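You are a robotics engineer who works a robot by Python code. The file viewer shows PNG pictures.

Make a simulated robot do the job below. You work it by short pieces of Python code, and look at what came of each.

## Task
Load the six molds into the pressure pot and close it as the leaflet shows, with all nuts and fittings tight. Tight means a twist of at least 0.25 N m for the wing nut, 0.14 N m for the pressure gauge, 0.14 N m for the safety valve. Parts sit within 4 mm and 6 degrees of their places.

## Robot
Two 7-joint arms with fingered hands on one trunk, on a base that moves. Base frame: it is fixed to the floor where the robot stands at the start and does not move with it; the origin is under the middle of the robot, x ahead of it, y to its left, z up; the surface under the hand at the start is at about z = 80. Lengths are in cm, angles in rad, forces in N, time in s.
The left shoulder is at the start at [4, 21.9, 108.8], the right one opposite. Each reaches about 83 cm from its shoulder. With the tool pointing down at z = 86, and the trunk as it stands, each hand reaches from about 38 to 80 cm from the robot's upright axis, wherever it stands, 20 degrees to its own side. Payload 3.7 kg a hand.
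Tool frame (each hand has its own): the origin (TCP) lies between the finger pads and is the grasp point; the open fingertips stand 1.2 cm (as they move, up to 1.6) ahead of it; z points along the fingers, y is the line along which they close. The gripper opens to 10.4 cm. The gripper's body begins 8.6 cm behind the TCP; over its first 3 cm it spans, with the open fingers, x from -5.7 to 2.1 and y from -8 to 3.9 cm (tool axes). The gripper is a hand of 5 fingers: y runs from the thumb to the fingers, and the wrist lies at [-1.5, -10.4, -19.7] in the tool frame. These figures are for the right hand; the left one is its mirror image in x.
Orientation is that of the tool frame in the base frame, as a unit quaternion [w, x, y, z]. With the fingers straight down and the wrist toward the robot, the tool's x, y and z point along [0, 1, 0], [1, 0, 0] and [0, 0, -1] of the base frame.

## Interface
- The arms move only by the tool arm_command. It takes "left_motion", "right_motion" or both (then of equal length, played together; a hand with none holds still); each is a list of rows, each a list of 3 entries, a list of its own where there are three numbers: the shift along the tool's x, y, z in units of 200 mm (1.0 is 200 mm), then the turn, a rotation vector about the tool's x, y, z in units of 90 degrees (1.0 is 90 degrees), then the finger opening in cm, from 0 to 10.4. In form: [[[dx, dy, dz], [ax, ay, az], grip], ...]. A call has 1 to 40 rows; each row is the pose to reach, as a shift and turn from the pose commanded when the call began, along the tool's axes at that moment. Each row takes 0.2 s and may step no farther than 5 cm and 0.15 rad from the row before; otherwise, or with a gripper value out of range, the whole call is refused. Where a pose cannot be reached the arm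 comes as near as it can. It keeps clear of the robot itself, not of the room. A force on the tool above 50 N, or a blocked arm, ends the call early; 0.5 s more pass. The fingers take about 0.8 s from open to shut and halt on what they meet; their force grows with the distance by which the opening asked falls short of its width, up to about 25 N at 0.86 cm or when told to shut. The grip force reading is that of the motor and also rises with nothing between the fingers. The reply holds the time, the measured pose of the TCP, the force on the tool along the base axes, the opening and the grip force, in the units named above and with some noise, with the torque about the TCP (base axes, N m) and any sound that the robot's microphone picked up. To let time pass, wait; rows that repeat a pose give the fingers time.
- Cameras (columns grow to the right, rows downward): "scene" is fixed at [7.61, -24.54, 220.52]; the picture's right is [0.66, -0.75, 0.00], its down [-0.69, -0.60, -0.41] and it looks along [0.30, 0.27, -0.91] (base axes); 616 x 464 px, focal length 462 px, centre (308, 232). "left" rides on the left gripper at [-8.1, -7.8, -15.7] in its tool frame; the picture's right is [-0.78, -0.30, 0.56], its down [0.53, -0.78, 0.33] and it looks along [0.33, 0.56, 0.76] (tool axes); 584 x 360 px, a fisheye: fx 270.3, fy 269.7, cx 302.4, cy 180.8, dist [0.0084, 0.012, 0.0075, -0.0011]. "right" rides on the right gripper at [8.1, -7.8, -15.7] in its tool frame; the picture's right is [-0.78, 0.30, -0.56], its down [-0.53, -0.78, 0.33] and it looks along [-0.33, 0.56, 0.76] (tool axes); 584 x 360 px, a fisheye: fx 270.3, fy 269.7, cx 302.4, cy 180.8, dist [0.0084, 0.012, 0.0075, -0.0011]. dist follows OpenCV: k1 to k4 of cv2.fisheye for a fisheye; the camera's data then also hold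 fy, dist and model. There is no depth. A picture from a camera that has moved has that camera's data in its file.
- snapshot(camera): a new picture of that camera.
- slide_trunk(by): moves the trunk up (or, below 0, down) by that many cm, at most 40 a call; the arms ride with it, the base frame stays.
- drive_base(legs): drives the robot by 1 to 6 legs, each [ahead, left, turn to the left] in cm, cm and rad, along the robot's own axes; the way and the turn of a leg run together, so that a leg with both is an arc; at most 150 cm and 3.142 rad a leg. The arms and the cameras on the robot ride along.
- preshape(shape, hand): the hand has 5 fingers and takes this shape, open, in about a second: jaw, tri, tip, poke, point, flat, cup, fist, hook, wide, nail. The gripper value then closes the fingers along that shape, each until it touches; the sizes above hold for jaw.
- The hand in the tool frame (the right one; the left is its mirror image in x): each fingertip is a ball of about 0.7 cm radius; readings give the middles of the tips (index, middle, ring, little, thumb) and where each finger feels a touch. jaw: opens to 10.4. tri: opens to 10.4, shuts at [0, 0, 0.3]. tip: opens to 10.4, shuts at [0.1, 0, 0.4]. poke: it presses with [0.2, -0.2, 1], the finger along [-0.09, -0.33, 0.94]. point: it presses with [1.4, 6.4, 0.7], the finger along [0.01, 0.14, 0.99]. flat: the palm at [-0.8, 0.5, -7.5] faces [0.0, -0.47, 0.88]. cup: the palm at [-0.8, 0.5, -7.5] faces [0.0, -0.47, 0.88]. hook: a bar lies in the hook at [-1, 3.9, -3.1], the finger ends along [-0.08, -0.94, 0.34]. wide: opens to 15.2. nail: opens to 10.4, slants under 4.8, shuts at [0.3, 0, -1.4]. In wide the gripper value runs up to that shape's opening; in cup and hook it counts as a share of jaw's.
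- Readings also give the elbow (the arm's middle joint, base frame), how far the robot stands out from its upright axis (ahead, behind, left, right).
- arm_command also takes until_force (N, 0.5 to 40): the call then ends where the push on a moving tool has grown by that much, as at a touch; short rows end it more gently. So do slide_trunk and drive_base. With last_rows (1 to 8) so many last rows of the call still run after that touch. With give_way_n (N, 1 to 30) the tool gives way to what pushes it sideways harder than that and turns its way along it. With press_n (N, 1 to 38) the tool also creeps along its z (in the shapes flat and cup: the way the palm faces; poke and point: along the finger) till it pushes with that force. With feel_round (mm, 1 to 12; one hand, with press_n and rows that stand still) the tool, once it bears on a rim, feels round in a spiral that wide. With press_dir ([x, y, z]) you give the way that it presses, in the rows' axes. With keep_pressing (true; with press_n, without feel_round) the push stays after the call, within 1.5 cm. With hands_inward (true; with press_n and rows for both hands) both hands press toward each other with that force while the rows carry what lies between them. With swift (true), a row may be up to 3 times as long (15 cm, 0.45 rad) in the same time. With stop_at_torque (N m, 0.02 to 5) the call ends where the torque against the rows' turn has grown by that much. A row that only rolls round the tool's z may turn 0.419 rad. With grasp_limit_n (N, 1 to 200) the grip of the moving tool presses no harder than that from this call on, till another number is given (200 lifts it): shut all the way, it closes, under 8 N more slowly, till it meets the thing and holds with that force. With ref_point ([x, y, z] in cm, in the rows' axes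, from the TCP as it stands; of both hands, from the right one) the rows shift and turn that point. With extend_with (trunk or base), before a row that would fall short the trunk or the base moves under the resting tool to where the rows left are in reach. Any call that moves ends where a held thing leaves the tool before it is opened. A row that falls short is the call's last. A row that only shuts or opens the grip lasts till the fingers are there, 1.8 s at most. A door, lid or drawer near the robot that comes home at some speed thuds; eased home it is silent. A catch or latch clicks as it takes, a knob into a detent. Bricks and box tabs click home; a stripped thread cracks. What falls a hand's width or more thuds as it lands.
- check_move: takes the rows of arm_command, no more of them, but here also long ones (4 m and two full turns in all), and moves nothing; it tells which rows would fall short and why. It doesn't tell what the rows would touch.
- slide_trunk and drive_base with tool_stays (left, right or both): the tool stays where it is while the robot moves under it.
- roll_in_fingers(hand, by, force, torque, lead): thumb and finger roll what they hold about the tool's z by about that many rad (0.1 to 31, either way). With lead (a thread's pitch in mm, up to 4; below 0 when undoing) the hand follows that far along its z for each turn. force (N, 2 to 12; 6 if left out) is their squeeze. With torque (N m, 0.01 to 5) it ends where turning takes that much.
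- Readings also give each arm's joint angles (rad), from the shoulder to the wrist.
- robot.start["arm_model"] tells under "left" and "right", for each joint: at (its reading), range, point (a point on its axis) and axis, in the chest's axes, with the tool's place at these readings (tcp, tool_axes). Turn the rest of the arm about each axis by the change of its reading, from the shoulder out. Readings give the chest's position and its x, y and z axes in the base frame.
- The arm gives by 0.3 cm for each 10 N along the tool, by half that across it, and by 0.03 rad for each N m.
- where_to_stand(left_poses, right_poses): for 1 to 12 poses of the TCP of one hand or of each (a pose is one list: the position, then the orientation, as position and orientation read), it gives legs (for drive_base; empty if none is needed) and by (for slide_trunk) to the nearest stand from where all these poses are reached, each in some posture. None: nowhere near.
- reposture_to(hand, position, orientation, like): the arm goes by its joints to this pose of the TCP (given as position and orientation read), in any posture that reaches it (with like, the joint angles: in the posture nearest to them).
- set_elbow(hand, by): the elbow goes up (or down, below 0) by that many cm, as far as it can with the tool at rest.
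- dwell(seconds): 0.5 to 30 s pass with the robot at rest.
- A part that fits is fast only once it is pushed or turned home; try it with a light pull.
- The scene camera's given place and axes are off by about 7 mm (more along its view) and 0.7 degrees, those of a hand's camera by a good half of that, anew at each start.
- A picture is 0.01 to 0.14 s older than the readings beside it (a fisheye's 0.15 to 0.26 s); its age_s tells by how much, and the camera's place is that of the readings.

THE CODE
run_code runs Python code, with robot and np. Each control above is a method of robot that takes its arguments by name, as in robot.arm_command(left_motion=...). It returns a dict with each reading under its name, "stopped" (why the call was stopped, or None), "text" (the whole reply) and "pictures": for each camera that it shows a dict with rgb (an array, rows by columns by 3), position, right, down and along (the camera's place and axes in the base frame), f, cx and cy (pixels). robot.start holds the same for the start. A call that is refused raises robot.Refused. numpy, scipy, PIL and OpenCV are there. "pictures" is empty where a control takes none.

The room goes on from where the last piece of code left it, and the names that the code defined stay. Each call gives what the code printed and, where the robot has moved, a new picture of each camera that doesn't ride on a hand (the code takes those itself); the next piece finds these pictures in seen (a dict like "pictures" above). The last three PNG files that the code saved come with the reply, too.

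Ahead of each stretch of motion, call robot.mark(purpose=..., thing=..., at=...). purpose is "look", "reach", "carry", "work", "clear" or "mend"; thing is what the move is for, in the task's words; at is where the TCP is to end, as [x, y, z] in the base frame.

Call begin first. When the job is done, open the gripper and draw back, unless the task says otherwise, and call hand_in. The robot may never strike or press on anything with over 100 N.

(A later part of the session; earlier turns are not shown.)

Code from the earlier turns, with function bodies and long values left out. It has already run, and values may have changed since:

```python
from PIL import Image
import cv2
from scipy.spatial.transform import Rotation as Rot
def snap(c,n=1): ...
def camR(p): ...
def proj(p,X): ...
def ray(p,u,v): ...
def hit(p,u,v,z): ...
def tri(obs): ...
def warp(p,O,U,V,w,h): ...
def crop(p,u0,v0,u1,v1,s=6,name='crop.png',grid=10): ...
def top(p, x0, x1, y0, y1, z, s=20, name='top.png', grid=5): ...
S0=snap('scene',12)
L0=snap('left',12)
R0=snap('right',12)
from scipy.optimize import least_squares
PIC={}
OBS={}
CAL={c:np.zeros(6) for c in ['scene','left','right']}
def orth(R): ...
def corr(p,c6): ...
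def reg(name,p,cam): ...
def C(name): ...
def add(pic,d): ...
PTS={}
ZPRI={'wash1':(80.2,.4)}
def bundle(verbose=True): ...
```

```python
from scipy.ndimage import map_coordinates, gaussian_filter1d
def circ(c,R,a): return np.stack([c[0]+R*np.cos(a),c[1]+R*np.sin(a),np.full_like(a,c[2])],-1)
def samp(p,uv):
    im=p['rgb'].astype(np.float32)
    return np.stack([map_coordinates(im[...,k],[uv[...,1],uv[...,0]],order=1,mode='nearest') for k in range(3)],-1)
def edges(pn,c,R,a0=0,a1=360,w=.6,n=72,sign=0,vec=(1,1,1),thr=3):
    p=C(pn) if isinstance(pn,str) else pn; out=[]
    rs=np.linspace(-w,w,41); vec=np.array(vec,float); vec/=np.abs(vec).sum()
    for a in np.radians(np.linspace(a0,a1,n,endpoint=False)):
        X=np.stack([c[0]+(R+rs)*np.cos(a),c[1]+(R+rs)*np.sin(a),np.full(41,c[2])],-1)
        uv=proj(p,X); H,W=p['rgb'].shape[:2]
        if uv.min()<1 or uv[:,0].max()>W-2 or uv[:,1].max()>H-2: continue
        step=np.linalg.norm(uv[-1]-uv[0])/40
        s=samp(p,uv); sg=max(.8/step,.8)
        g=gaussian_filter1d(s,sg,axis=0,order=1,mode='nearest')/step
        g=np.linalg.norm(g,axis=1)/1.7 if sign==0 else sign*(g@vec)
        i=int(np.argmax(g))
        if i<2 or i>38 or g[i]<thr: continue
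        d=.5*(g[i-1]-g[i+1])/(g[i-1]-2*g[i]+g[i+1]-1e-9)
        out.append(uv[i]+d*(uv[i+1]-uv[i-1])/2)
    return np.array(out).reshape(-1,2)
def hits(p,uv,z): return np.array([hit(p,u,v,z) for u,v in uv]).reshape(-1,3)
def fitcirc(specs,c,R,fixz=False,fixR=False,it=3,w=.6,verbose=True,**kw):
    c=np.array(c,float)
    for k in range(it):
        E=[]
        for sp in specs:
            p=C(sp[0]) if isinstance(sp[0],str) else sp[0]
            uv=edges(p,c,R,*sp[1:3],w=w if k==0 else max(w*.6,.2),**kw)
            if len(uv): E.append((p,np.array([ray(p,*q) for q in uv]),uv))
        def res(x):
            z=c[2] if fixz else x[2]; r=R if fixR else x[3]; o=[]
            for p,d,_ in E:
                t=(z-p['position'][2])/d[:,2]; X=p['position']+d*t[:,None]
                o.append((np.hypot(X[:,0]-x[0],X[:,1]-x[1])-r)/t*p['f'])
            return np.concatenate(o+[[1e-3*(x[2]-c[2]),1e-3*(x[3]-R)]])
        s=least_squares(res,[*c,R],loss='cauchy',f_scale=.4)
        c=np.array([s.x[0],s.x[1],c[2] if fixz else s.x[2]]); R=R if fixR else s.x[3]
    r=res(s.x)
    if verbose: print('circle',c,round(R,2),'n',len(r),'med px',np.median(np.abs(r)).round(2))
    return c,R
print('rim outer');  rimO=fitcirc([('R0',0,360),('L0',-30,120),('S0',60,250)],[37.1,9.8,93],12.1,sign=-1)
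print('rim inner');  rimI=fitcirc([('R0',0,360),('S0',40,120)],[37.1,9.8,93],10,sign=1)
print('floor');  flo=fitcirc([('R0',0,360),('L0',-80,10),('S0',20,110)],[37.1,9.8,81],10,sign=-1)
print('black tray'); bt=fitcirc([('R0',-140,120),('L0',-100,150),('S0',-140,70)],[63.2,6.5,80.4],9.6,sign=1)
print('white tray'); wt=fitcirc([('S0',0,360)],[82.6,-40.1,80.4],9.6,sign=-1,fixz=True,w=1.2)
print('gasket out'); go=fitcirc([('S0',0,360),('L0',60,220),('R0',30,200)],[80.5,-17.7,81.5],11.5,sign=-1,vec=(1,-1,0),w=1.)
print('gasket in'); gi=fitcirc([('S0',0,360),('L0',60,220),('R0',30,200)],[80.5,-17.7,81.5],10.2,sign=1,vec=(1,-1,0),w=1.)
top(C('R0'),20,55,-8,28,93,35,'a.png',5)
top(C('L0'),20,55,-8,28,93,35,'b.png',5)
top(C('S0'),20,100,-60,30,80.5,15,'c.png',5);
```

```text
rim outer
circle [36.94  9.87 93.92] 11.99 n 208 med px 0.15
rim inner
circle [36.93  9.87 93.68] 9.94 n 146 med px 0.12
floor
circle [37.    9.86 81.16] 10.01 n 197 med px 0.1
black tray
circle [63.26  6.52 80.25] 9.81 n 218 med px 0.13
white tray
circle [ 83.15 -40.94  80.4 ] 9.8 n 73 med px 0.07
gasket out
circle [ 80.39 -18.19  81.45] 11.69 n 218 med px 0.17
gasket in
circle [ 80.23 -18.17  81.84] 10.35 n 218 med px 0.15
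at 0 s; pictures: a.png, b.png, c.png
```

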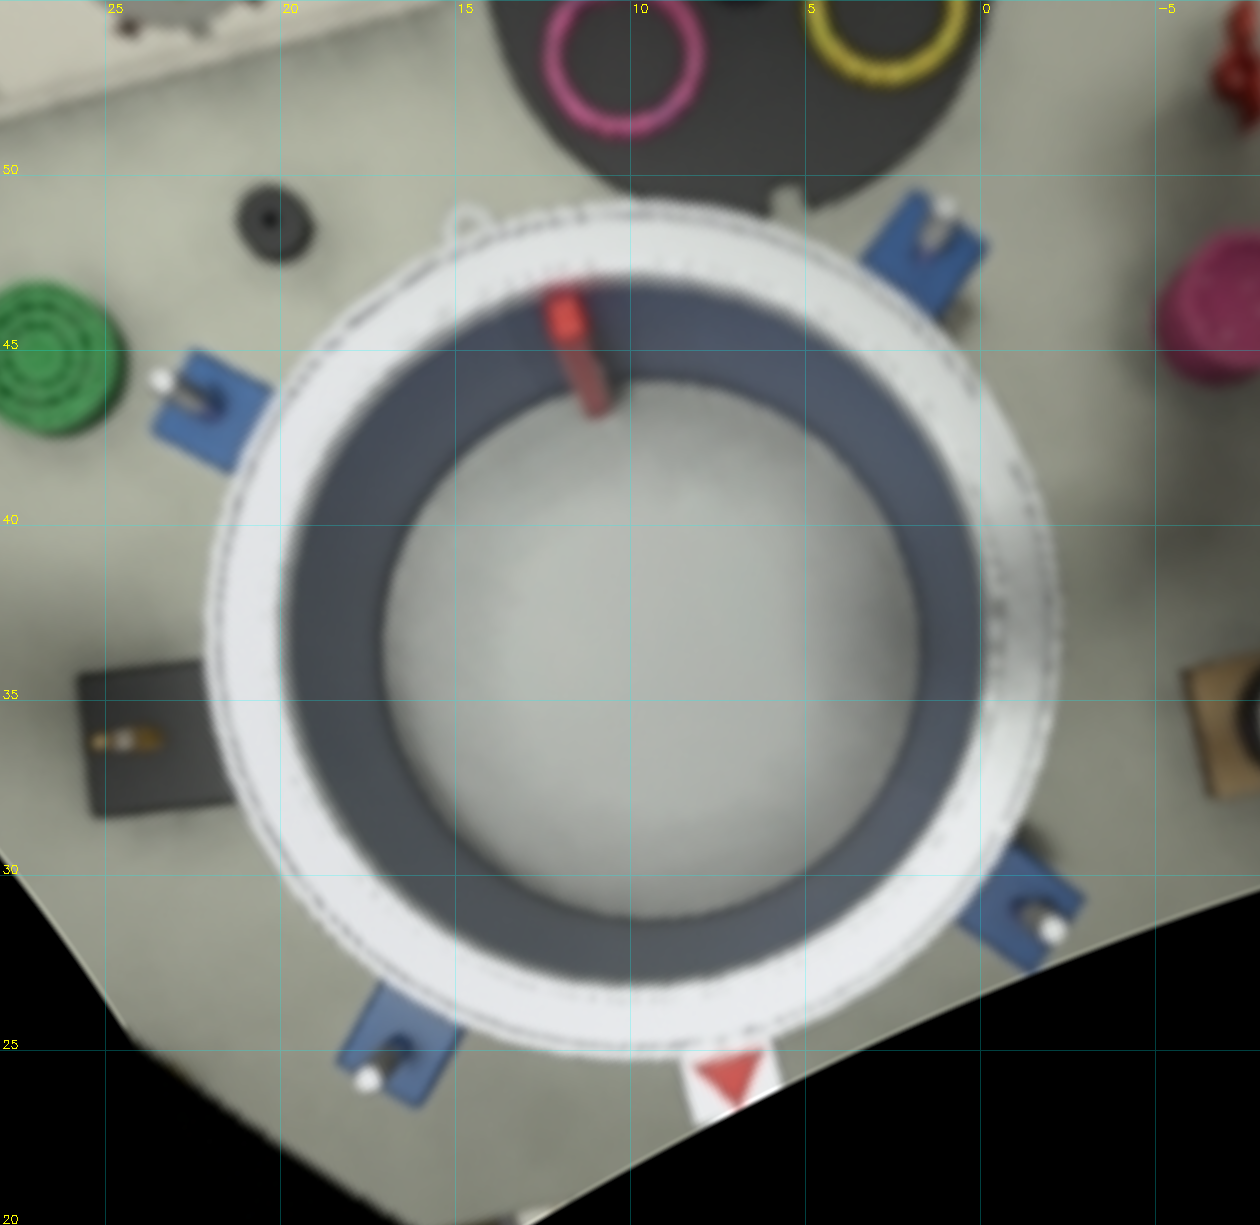

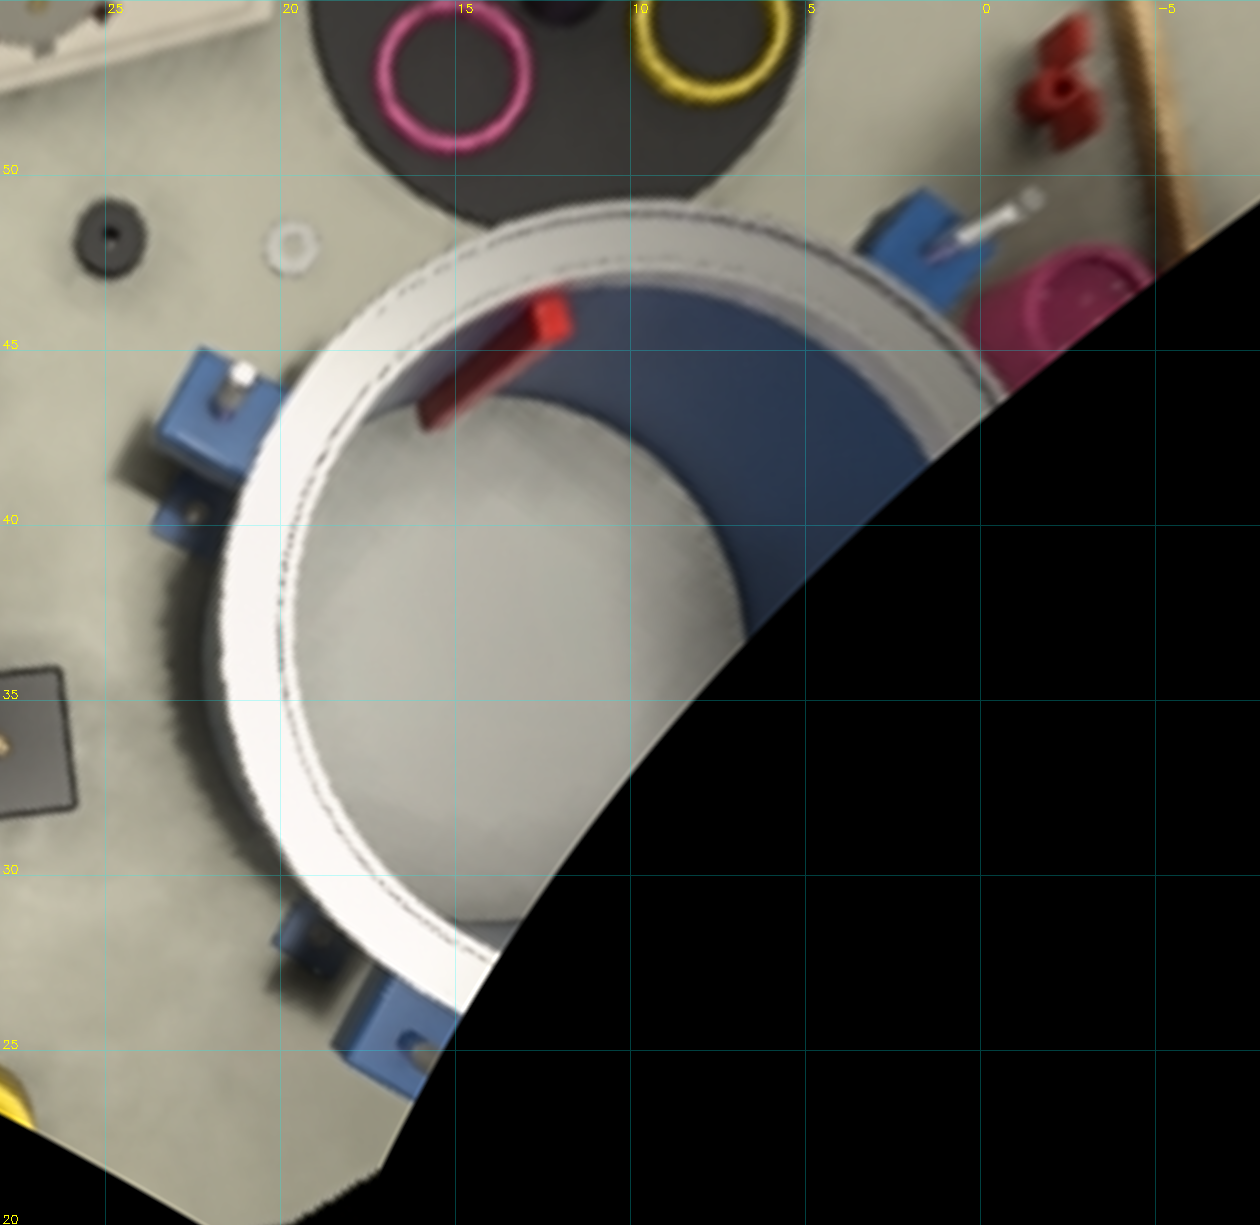

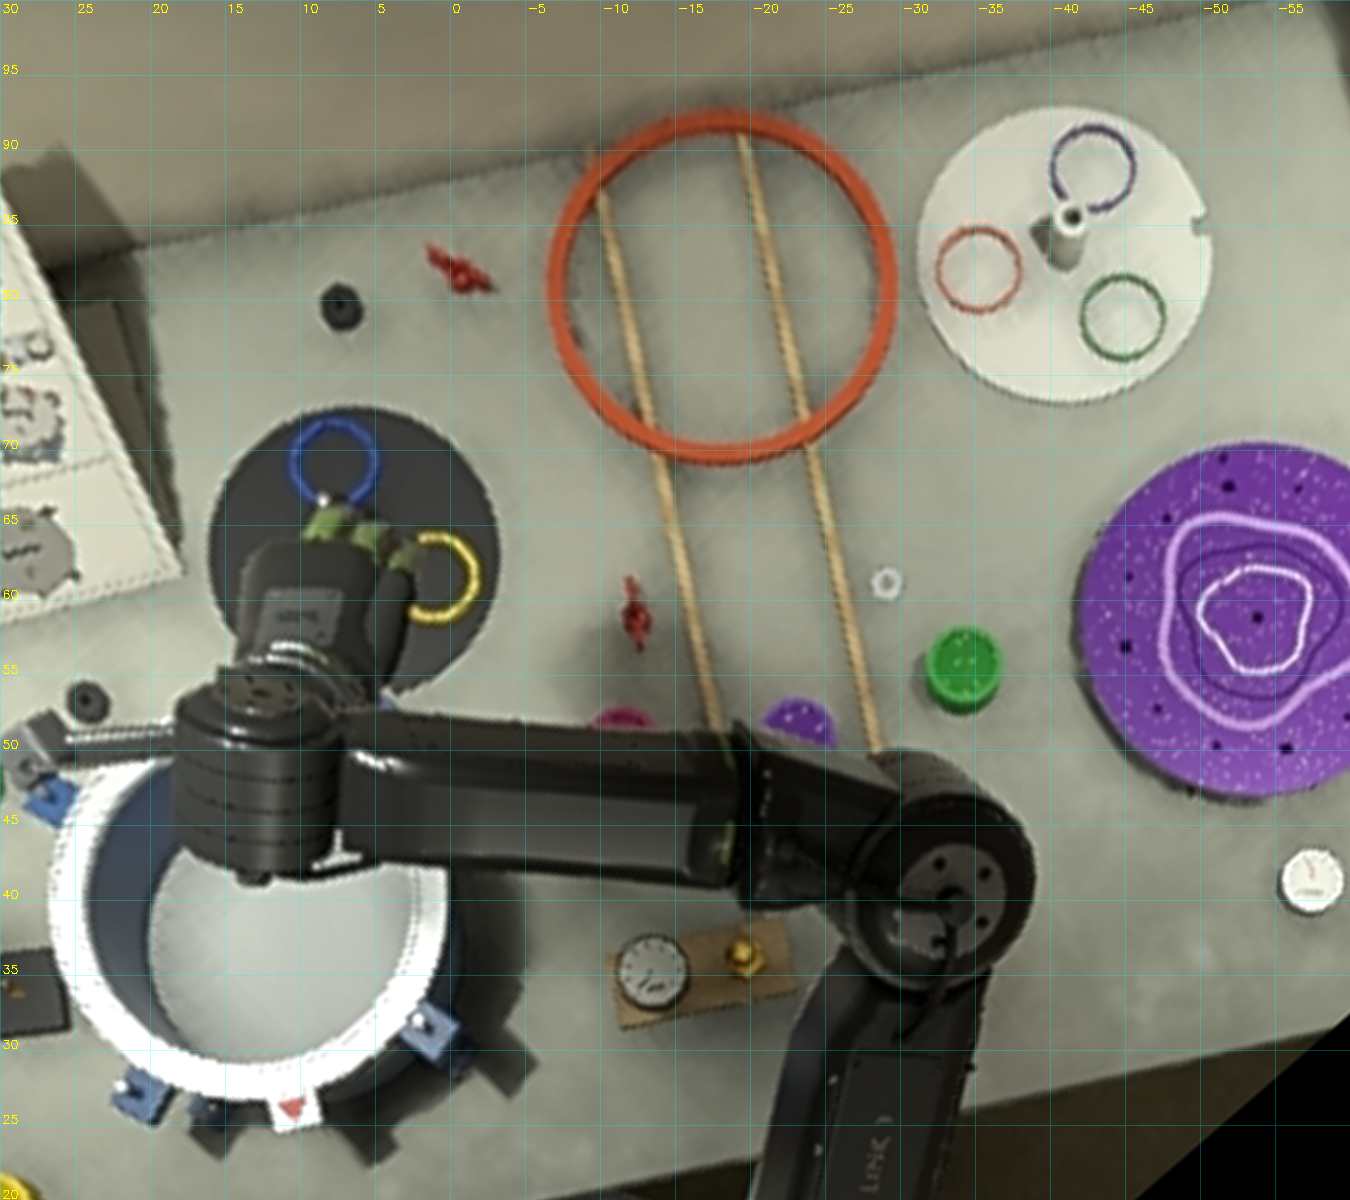

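```python
AM=robot.start['arm_model']
ST=dict(robot.start)
def q2R(q): return Rot.from_quat([q[1],q[2],q[3],q[0]]).as_matrix()
def R2q(R):
    q=Rot.from_matrix(R).as_quat(); return [float(q[3]),float(q[0]),float(q[1]),float(q[2])]
def Rz(a): a=np.radians(a); return np.array([[np.cos(a),-np.sin(a),0],[np.sin(a),np.cos(a),0],[0,0,1]])
RD=np.array([[0,1,0],[1,0,0],[0,0,-1.]]).T
def down(yaw,tx=0,ty=0):
    # yaw: direction of tool y in the base frame (deg); tx, ty: tilt about tool x, y (deg)
    return Rz(yaw)@RD@Rot.from_rotvec(np.radians([tx,ty,0])).as_matrix()
def rod(a,t):
    K=np.array([[0,-a[2],a[1]],[a[2],0,-a[0]],[-a[1],a[0],0]]); return np.eye(3)+np.sin(t)*K+(1-np.cos(t))*K@K
ARM={}
for h in AM:
    m=AM[h]; ax=np.array(m['axis']); ax/=np.linalg.norm(ax,axis=1)[:,None]
    ARM[h]=dict(at=np.array(m['at']),lo=np.array(m['range'])[:,0],hi=np.array(m['range'])[:,1],pt=np.array(m['point']),ax=ax,tcp=np.array(m['tcp']),R=orth(np.array(m['tool_axes']).T))
def fk(h,q,chest=(0,0,108.67,0)):
    m=ARM[h]; R=Rz(chest[3]); t=np.array(chest[:3],float); P=[];A=[]
    for i in range(7):
        p=R@m['pt'][i]+t; a=R@m['ax'][i]; P.append(p);A.append(a)
        Ri=rod(a,q[i]-m['at'][i]); R=Ri@R; t=Ri@(t-p)+p
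    return R@m['tcp']+t,R@m['R'],np.array(P),np.array(A)
def ik(h,p,R,q0,chest=(0,0,108.67,0),it=60,cen=0.0):
    m=ARM[h]; q=np.array(q0,float); mid=(m['lo']+m['hi'])/2; half=(m['hi']-m['lo'])/2
    for k in range(it):
        x,Rr,P,A=fk(h,q,chest)
        e=np.concatenate([(p-x)/30,Rot.from_matrix(R@Rr.T).as_rotvec()])
        if np.linalg.norm(e)<1e-3 and (cen==0 or k>6): break
        J=np.concatenate([np.cross(A,x-P).T/30,A.T])
        u=(q-mid)/half; w=1/(1+5*np.abs(u)**10); W=np.diag(w)
        Jp=W@J.T@np.linalg.inv(J@W@J.T+1e-3*np.eye(6))
        dq=Jp@e+(np.eye(7)-Jp@J)@(-cen*u**5 if k<it-10 else 0*u)
        n=np.abs(dq).max()
        if n>.3: dq*=.3/n
        q=np.clip(q+dq,m['lo']+.02,m['hi']-.02)
    x,Rr,P,A=fk(h,q,chest)
    return q,np.linalg.norm(p-x),np.linalg.norm(Rot.from_matrix(R@Rr.T).as_rotvec())
for h in ARM:
    x,R,P,A=fk(h,ST[h+'_joint angles'],(0.11,0.19,108.67,0)); print(h,x,R2q(R)); print(P); print('in tool',(P-x)@R, A@R)
import inspect
print([m for m in dir(robot) if not m.startswith('_')])
r=robot.check_move(right_motion=[[[0.3,1.0,1.4],[0,0,1.0],6]]); print(r['text']); print(r.keys())
```

```text
left [ 41.24  35.08 113.2 ] [0.0001809422502857883, 0.7068571693425579, 0.7073559367393103, 0.0006986906191923698]
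[[  3.96  15.08 108.76]
 [  3.96  21.93 108.77]
 [  7.85  30.62 108.78]
 [ 18.03  50.39 110.37]
 [ 22.87  47.03 117.93]
 [ 30.77  36.56 132.91]
 [ 34.08  36.56 128.52]]
in tool [[-19.98 -37.3    4.38]
 [-13.13 -37.29   4.37]
 [ -4.45 -33.4    4.37]
 [ 15.32 -23.2    2.81]
 [ 11.96 -18.35  -4.75]
 [  1.49 -10.45 -19.73]
 [  1.5   -7.13 -15.33]] [[-1.   -0.    0.  ]
 [-0.    0.   -1.  ]
 [-0.91 -0.41 -0.  ]
 [-0.32  0.72  0.61]
 [ 0.53 -0.4   0.75]
 [-0.83 -0.45  0.34]
 [ 0.   -0.6  -0.8 ]]
right [ 42.41  -0.38 115.03] [-0.0001469679806468327, 0.7069282205216514, 0.7072850446023979, 0.0005788888389897217]
[[  3.96 -15.05 108.71]
 [  3.96 -21.9  108.7 ]
 [ 12.01 -24.61 112.98]
 [ 30.99 -29.11 123.77]
 [ 32.46 -20.62 127.96]
 [ 31.96  -1.91 134.75]
 [ 35.27  -1.91 130.35]]
in tool [[-14.65 -38.46   6.29]
 [-21.5  -38.47   6.29]
 [-24.22 -30.41   2.01]
 [-28.72 -11.43  -8.77]
 [-20.22  -9.96 -12.96]
 [ -1.51 -10.44 -19.72]
 [ -1.51  -7.13 -15.33]] [[-1.   -0.    0.  ]
 [ 0.    0.47  0.88]
 [-0.28  0.85 -0.45]
 [-0.3  -0.52 -0.8 ]
 [ 0.94 -0.02 -0.34]
 [ 0.19 -0.78  0.59]
 [ 0.    0.6   0.8 ]]
['Refused', 'start']
right hand would fall short: row 1 (row 1: joint 2 at its end (1 is at the shoulder); short by 8.1 cm and 0.349 rad; no clear posture reaches the last pose from here; it does with the base 20.0 cm ahead and 0.0 to the left; with extend_with the robot looks for a place from which the rows are in reach)
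right fingertips at the last pose, as now bent (base frame): [[63.1, -0.1, 86.7], [61.4, -0.2, 86.6], [59.7, -0.2, 87.0], [58.2, 0.0, 88.9], [62.5, 11.6, 86.9]]
dict_keys(['stopped', 'text', 'right hand would fall short', 'right fingertips at the last pose, as now bent (base frame)', 'pictures'])
at 0 s; pictures: scene
```

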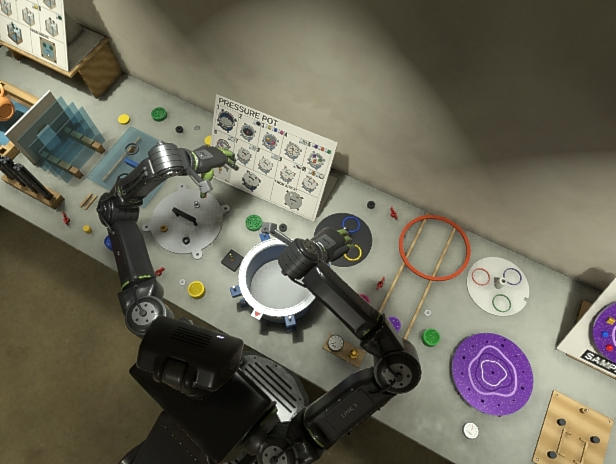

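```python
def sweep(h,p,chest,tx=0,step=10):
    q0=np.array(ST[h+'_joint angles']); p=np.array(p,float)
    # find a start by walking from the start pose
    base=np.degrees(np.arctan2(p[1]-chest[1],p[0]-chest[0]))
    x0,_,_,_=fk(h,q0,chest); q=q0
    for s in np.linspace(0,1,10):
        q,e,a=ik(h,x0+(p-x0)*s,down(chest[3]+(base-chest[3])*s,tx),q,chest,it=25,cen=.1)
    b=round(base/step)*step; out={}
    for sg in (1,-1):
        qq=q
        for k in range(0,int(270/step)):
            y=b+sg*k*step
            qq,e,a=ik(h,p,down(y,tx),qq,chest,it=25,cen=.1)
            if e<.15 and a<.01: out[y]=qq
    ys=sorted(out)
    runs=[]
    for y in ys:
        if runs and y-runs[-1][1]==step: runs[-1][1]=y
        else: runs.append([y,y])
    return runs,out
T=dict(potC=(37,9.9,84),potHi=(37,9.9,100),mPink=(40.9,5.6,84),mYel=(38.7,15.4,84),mBlue=(31.3,8.6,84),btray=(63.3,6.5,83.5),btrayHi=(63.3,6.5,100),yel=(19.5,30,82.5),blue=(12,62,82.5),pink=(50,-11,82.5),purple=(50,-22,82.5),green=(55,-34,82.5),orange=(33,-32,82.5),wtray=(83,-41,83),gasket=(70,-20,82),lid=(33.8,50,85))
import time
t=time.time()
for k,p in T.items():
    print(k,{h:sweep(h,p,(0,0,108.67,0),step=15)[0] for h in ['left','right']})
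print(time.time()-t)
```

```text
potC {'left': [[-240, 60], [90, 90]], 'right': [[-240, -150], [-60, 75]]}
potHi {'left': [[-240, 120]], 'right': [[-240, -165], [-60, 75]]}
mPink {'left': [[-240, 105]], 'right': [[-240, 75]]}
mYel {'left': [[-240, 75]], 'right': [[-240, -195], [-30, 75]]}
mBlue {'left': [[-240, -60], [30, 45], [75, 90]], 'right': [[-240, 90]]}
btray {'left': [[-75, 75]], 'right': [[-30, 30]]}
btrayHi {'left': [[-75, 60]], 'right': [[-30, 30]]}
yel {'left': [[-195, -75]], 'right': []}
blue {'left': [[-180, 225]], 'right': []}
pink {'left': [[-135, 45]], 'right': [[-270, 45]]}
purple {'left': [[-90, -15]], 'right': [[-285, 30]]}
green {'left': [], 'right': [[-285, -255], [-150, 15], [210, 225]]}
orange {'left': [], 'right': [[-300, -60], [15, 30], [195, 210]]}
wtray {'left': [], 'right': []}
gasket {'left': [], 'right': [[-60, 15]]}
lid {'left': [[-180, 150]], 'right': []}
23.120747089385986
at 0 s; pictures: none, as the robot has not moved
```

```python
rs=[robot.snapshot(camera='left') for i in range(10)]
print(rs[0].keys())
print(rs[0]['text'])
print(np.std([r['pictures']['left']['position'] for r in rs],0),np.std([r['pictures']['left']['along'] for r in rs],0)*1000)
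print('leaf TR',tri([(C('S0'),337.3,141.9),(C('L0'),327.7,7.3)]))
print('leaf BL approx',hit(C('S0'),203,174,80.4))
print('leaf TL',hit(C('S0'),215.6,93.6,108))
a=top(C('R0'),52,75,-5,18,80.3,40,'a.png',1)
a=top(C('L0'),52,75,-5,18,84.7,40,'b.png',1)
print('post base',fitcirc([('L0',100,200),('R0',120,220)],[63.26,6.52,80.4],1.8,fixz=True,sign=1,thr=1))
for k in ['rPink','rYel','rBlue']:
    c,R=fitcirc([('L0',0,360),('R0',0,360)],PTS[k],3.0,w=.35,sign=-1,vec={'rPink':(1,0,0),'rYel':(1,1,0),'rBlue':(0,0,1)}[k]); c2,R2=fitcirc([('L0',0,360),('R0',0,360)],PTS[k],2.5,w=.35,sign=1,vec={'rPink':(1,0,0),'rYel':(1,1,0),'rBlue':(0,0,1)}[k])
    d=(c+c2)/2-bt[0]; print(k,np.hypot(*d[:2]),np.degrees(np.arctan2(d[1],d[0])))
```

```text
dict_keys(['stopped', 'text', 'taken', 'pictures'])
taken
[0. 0. 0.] [0. 0. 0.]
leaf TR (array([ 76.23,  21.61, 106.6 ]), [array([0.1, 0.4]), array([-0.8, -0. ])])
leaf BL approx [50.11 59.36 80.4 ]
leaf TL [ 64.55  61.04 108.  ]
circle [63.26  6.5  80.4 ] 1.77 n 146 med px 0.09
post base (array([63.26,  6.5 , 80.4 ]), np.float64(1.770358589733442))
circle [59.4  10.89 81.01] 2.99 n 146 med px 0.08
circle [59.37 10.9  81.01] 2.38 n 146 med px 0.09
rPink 5.844716287364869 131.53026713965056
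circle [61.42  0.98 80.89] 3.01 n 146 med px 0.07
circle [61.38  1.01 80.94] 2.38 n 146 med px 0.1
rYel 5.826057402993382 -108.57541316291152
circle [68.9   7.68 81.05] 3.01 n 133 med px 0.07
circle [68.97  7.66 80.95] 2.36 n 126 med px 0.06
rBlue 5.793439675781466 11.480970946958125
at 0 s; pictures: a.png, b.png
```

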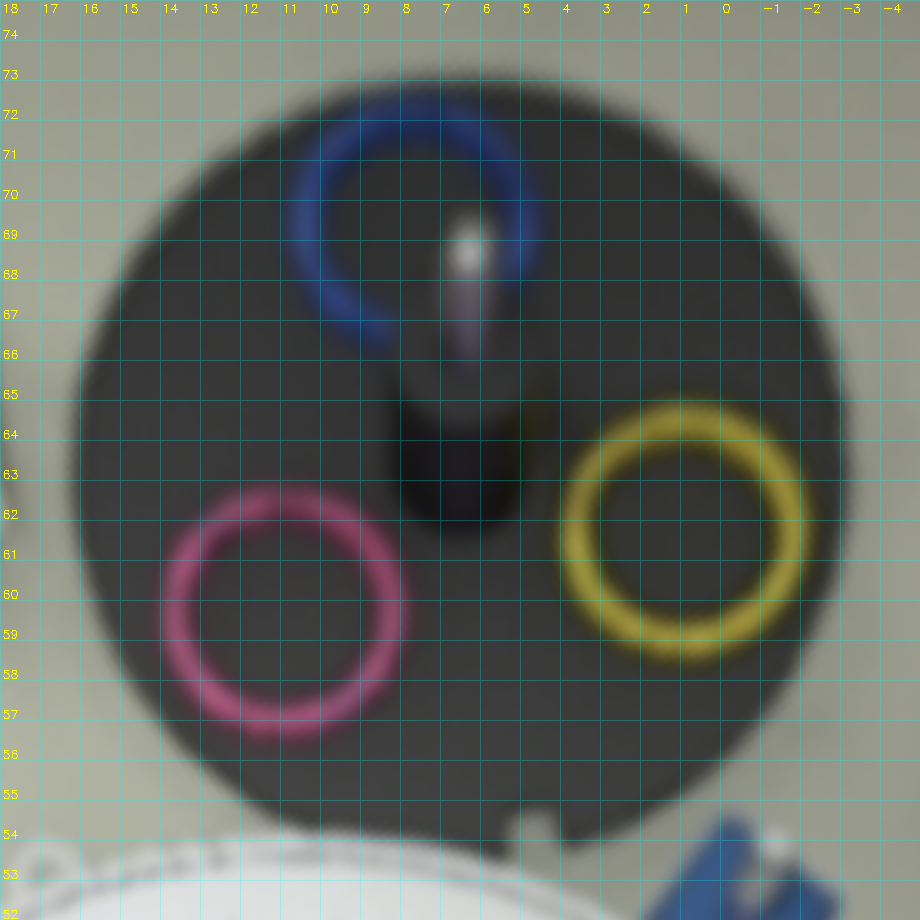

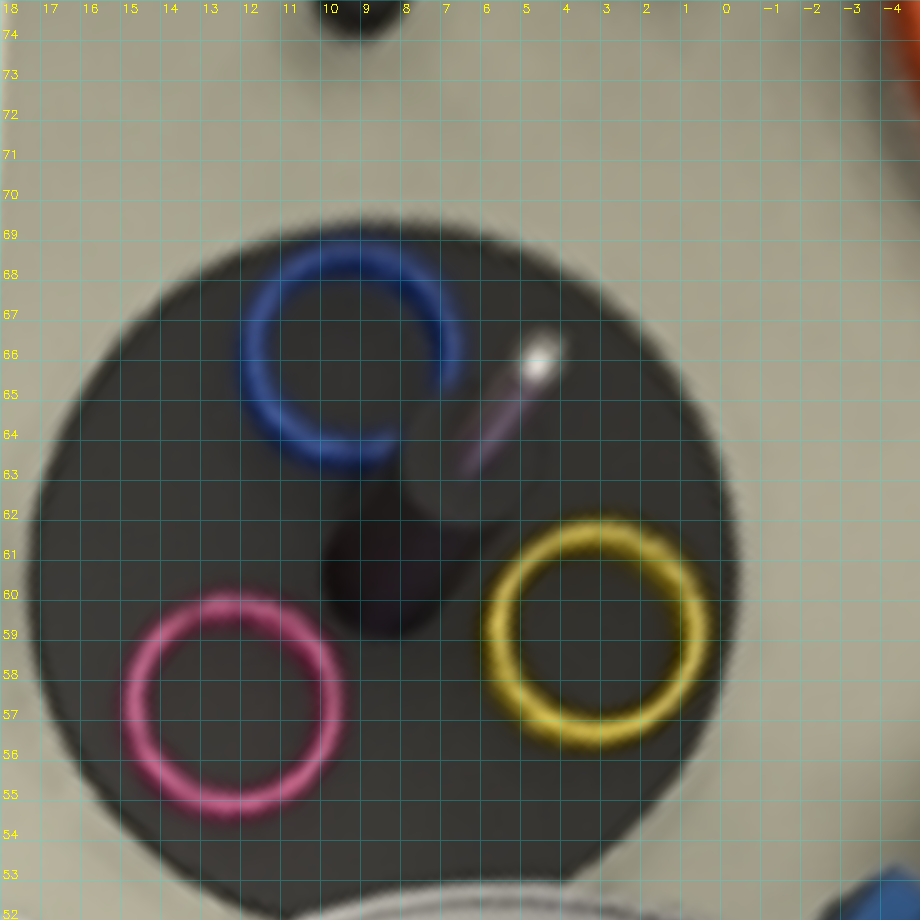

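```python
from scipy.spatial.transform import Slerp
CMD={h:[np.array(ST[h+'_position'],float),q2R(ST[h+'_orientation']),10.4] for h in ['left','right']}
LOG=[]
def yawof(R): return np.degrees(np.arctan2(R[1,1],R[0,1]))
def decomp(R,near=None):
    # R = down(yaw,tx,ty)
    z=R[:,2]; ax=np.cross([0,0,-1.],z); s=np.linalg.norm(ax); ang=np.arctan2(s,-z[2])
    T=Rot.from_rotvec(ax/s*ang).as_matrix() if s>1e-9 else np.eye(3)
    R0_=T.T@R; y=yawof(R0_); v=np.degrees(Rot.from_matrix(R0_.T@R).as_rotvec())
    if near is not None: y+=360*round((near-y)/360)
    return y,v[0],v[1]
YAW={'left':0.,'right':0.}
def meas(h): return np.array(ST[h+'_position'],float),q2R(ST[h+'_orientation'])
def upd(r):
    for k,v in r.items():
        if k not in('pictures',): ST[k]=v
    LOG.append({k:v for k,v in r.items() if k!='pictures'})
    return r
def sync(h):
    p,R=meas(h); CMD[h][0]=p; CMD[h][1]=R; YAW[h]=decomp(R,YAW[h])[0]
def show(hs=('left','right'),tips=False):
    if isinstance(hs,str): hs=[hs]
    print('t',ST['clock'],'stopped:',ST.get('stopped'),'| base',ST['robot x, y, heading'],'chest z',ST['chest position'][2])
    for h in hs:
        p,R=meas(h); print(h,'p',p,'ypt',np.round(decomp(R,YAW[h]),1),'cmd-p',CMD[h][0]-p,'F',ST[h+'_contact_force'],'T',ST[h+'_wrist_torque'],'w',ST[h+'_grip_width'],'gf',ST[h+'_gripper_force'],'q',np.round(ST[h+'_joint angles'],2),'elb',ST[h+'_elbow'])
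        if tips: print('  tips',ST[h+'_fingertips'])
    std=set(robot.start.keys())
    for line in ST['text'].split('\n'):
        k=line.split(':')[0]
        if k not in std: print('  >>',line)
def K(p,yaw,g=None,tx=0,ty=0,r=4): return dict(p=np.array(p,float),yaw=yaw,g=g,tx=tx,ty=ty,r=r)
def dense(h,keys):
    p,R,g=CMD[h]; y,tx,ty=decomp(R,YAW[h])
    V=[np.array([*p,y,tx,ty,g])]; rs=[0]
    for k in keys:
        V.append(np.array([*k['p'],k['yaw'] if k['yaw'] is not None else V[-1][3],k['tx'],k['ty'],k['g'] if k['g'] is not None else V[-1][6]])); rs.append(k['r'])
    V=np.array(V); W=np.array([1,1,1,.55,.55,.55,.3])
    L=[max(np.linalg.norm((V[i+1]-V[i])*W),1e-6) for i in range(len(V)-1)]
    pts=[V[0]]
    for i in range(1,len(V)):
        if i<len(V)-1 and rs[i]>0:
            a=V[i]+(V[i-1]-V[i])*min(rs[i]/L[i-1],.5); b=V[i]+(V[i+1]-V[i])*min(rs[i]/L[i],.5)
            s=pts[-1]
            pts+= [s+(a-s)*t for t in np.linspace(0,1,40)[1:]]
            pts+= [(1-t)**2*a+2*t*(1-t)*V[i]+t*t*b for t in np.linspace(0,1,30)[1:]]
        else:
            s=pts[-1]; pts+=[s+(V[i]-s)*t for t in np.linspace(0,1,40)[1:]]
    return np.array(pts)
def timed(D,v=4.2,w=7.5,n=None,acc=2.5):
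    d=np.diff(D,axis=0)
    c=np.maximum.reduce([np.linalg.norm(d[:,:3],axis=1)/v,np.linalg.norm(d[:,3:6],axis=1)/w,np.abs(d[:,6])/2.5])+1e-9
    s=np.concatenate([[0],np.cumsum(c)]); T=s[-1]
    if n is None: n=int(np.ceil(T+acc)) if T>=acc else max(int(np.ceil(2*np.sqrt(T*acc))),1)
    a=min(acc,n/2); t=np.arange(1,n+1); vm=T/(n-a)
    u=np.where(t<a,.5*vm*t*t/a,np.where(t>n-a,T-.5*vm*(n-t)**2/a,vm*(t-a/2)))
    return np.stack([np.interp(u,s,D[:,k]) for k in range(7)],1)
def torows(h,A):
    p0,R0_,_=CMD[h]
    return [[((a[:3]-p0)@R0_/20).tolist(),(Rot.from_matrix(R0_.T@down(*a[3:6])).as_rotvec()/(np.pi/2)).tolist(),float(np.clip(a[6],0,15.2))] for a in A]
def plan(left=None,right=None,v=4.2,w=7.5,hold=0,acc=2.5):
    A={h:timed(dense(h,k),v,w,acc=acc) for h,k in (('left',left),('right',right)) if k is not None}
    n=max(len(a) for a in A.values())
    for h in A:
        if len(A[h])<n: A[h]=timed(dense(h,left if h=='left' else right),v,w,n=min(n,int(len(A[h])*1.5)),acc=acc)
        A[h]=np.concatenate([A[h],np.repeat(A[h][-1:],n+hold-len(A[h]),0)])
    return A
def check(A,pr=True):
    n=len(next(iter(A.values()))); idx=np.unique(np.linspace(0,n-1,min(n,40)).round().astype(int))
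    r=robot.check_move(**{h+'_motion':torows(h,a[idx]) for h,a in A.items()})
    if pr: print(n,'rows;',r['text'])
    return not any('would fall short' in k for k in r if r[k] not in (None,'none',[]))
def run(A,**kw):
    n=len(next(iter(A.values()))); m=int(np.ceil(n/40)); cuts=np.linspace(0,n,m+1).round().astype(int)
    for i0,i1 in zip(cuts[:-1],cuts[1:]):
        r=upd(robot.arm_command(**{h+'_motion':torows(h,a[i0:i1]) for h,a in A.items()},**kw))
        for h,a in A.items():
            e=a[i1-1]; CMD[h]=[e[:3].copy(),down(*e[3:6]),float(e[6])]; YAW[h]=e[3]
            if r['stopped'] or any(k in kw for k in('press_n','give_way_n','ref_point')) or 'short' in r['text']: sync(h)
        if r['stopped'] or 'short' in r['text']: break
    return r
def go(left=None,right=None,v=4.2,w=7.5,hold=0,acc=2.5,**kw): return run(plan(left,right,v,w,hold,acc),**kw)
def grip(h,g,n=1,**kw):
    r=upd(robot.arm_command(**{h+'_motion':[[[0,0,0],[0,0,0],g]]*n},**kw)); CMD[h][2]=g
    if r['stopped'] or 'press_n' in kw: sync(h)
    return r
def mark(purpose,thing,at): robot.mark(purpose=purpose,thing=thing,at=[round(float(x),1) for x in at])
def shot(name,cam,n=5):
    p=snap(cam,n); reg(name,p,cam)
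    if cam!='scene': p['tool']=meas(cam); p['tips']=np.array(ST[cam+'_fingertips'])
    return C(name)
def save(p,name,s=2):
    Image.fromarray(cv2.resize(p['rgb'],None,fx=s,fy=s,interpolation=cv2.INTER_CUBIC)).save(name)
for h,n in(('left','L0'),('right','R0')): PIC[n]['tool']=meas(h); PIC[n]['tips']=np.array(ST[h+'_fingertips'])
A=plan(left=[K([50,18,112],8,8,r=10),K([63.2,6.5,104],15,6,r=5),K([63.2,6.5,95],15,6)],right=[K([46,-16,114],-40,9,r=10),K([49,-24,106],-70,7.5)])
check(A)
A=plan(left=[K([50,18,112],8,8,r=10),K([63.2,6.5,104],15,6,r=5),K([63.2,6.5,83],15,6,r=0),K([63.2,6.5,104],15,6),K([37,9.9,104],-164,6),K([37,9.9,84],-164,6)],right=[K([46,-16,114],-40,9,r=10),K([49,-24,106],-70,7.5)])
check(A)
```

```text
14 rows; every row is in reach
left fingertips at the last pose, as now bent (base frame): [[68.9, 7.3, 94.8], [68.6, 9.0, 94.7], [68.2, 10.7, 95.1], [67.5, 12.0, 97.0], [57.5, 4.9, 94.9]]
right fingertips at the last pose, as now bent (base frame): [[51.4, -29.3, 105.8], [49.9, -30.0, 105.7], [48.3, -30.5, 106.1], [46.8, -30.9, 108.0], [46.9, -18.5, 105.9]]
50 rows; every row is in reach
left fingertips at the last pose, as now bent (base frame): [[31.3, 8.7, 83.7], [31.6, 7.1, 83.6], [32.0, 5.4, 84.0], [32.7, 4.1, 85.9], [42.7, 11.4, 83.8]]
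right fingertips at the last pose, as now bent (base frame): [[51.4, -29.3, 105.8], [49.9, -30.0, 105.7], [48.3, -30.5, 106.1], [46.8, -30.9, 108.0], [46.9, -18.5, 105.9]]
at 0 s; pictures: scene
```

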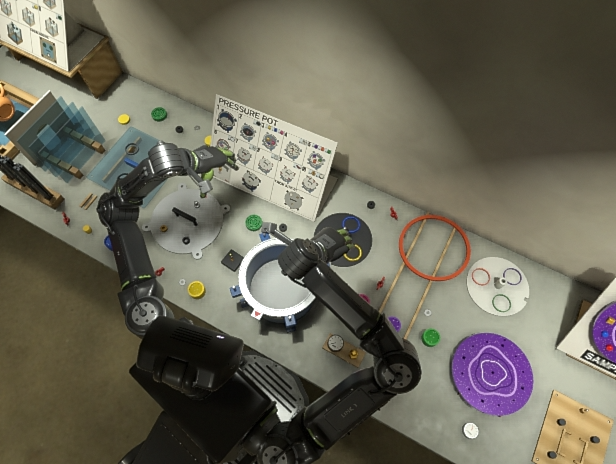

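```python
mark('reach','lower tray',[63.2,6.5,95])
upd(robot.preshape(shape='tri',hand='left')); show('left',True)
go(left=[K([50,18,112],8,8,r=10),K([63.2,6.5,104],15,6,r=5),K([63.2,6.5,95],15,6)],right=[K([48,-21,108],-15,10.4)])
show(tips=True)
p=shot('L1','left'); save(p,'a.png')
p=shot('R1','right'); save(p,'b.png')
p=shot('S1','scene'); save(p,'c.png')
```

```text
t 0.9 stopped: None | base [0.07, -0.17, 0.002] chest z 108.67
left p [ 41.36  35.26 113.07] ypt [ 0.   0.2 -0.2] cmd-p [0.04 0.01 0.04] F [0.2, 0.2, 0.7] T [0.02, -0.01, 0.01] w 10.22 gf 0.0 q [ 1.57  1.15 -0.65  1.9   1.42 -1.94  0.6 ] elb [17.93, 50.56, 110.25]
  tips [[-0.79, 5.79, 0.3], [0.88, 5.92, 0.34], [2.53, -0.8, -5.03], [3.62, -0.9, -5.57], [-0.01, -5.93, 0.21]]
t 4.9 stopped: None | base [0.07, -0.17, 0.002] chest z 108.83
left p [63.11  6.61 95.15] ypt [15.  -0.1  0.1] cmd-p [ 0.09 -0.11 -0.15] F [0.5, 0.5, 0.7] T [0.0, -0.03, 0.0] w 6.14 gf 0.1 q [ 1.62  0.28 -1.45  1.27  0.96 -1.5   1.24] elb [35.01, 28.59, 110.82]
  tips [[-0.86, 3.78, 0.43], [0.92, 3.7, 0.42], [2.5, -0.66, -5.52], [3.57, -0.75, -6.25], [0.01, -3.81, 0.29]]
right p [ 47.83 -20.98 108.22] ypt [-15.1   0.1   0.5] cmd-p [ 0.17 -0.02 -0.22] F [0.0, -0.2, 0.6] T [-0.04, 0.01, 0.0] w 10.34 gf 0.1 q [ 2.04  0.85 -1.5   1.92 -1.76  1.69 -1.86] elb [23.88, -44.55, 119.06]
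  tips [[0.59, 5.83, 0.4], [-1.11, 5.9, 0.37], [-2.77, 5.91, -0.02], [-4.32, 5.64, -1.95], [-0.01, -5.89, 0.2]]
  >> left joints allow a turn about the tool's z of: [1.745, -1.047]
  >> right joints allow a turn about the tool's z of: [1.92, -0.873]
at 5 s; pictures: scene, a.png, b.png, c.png
```

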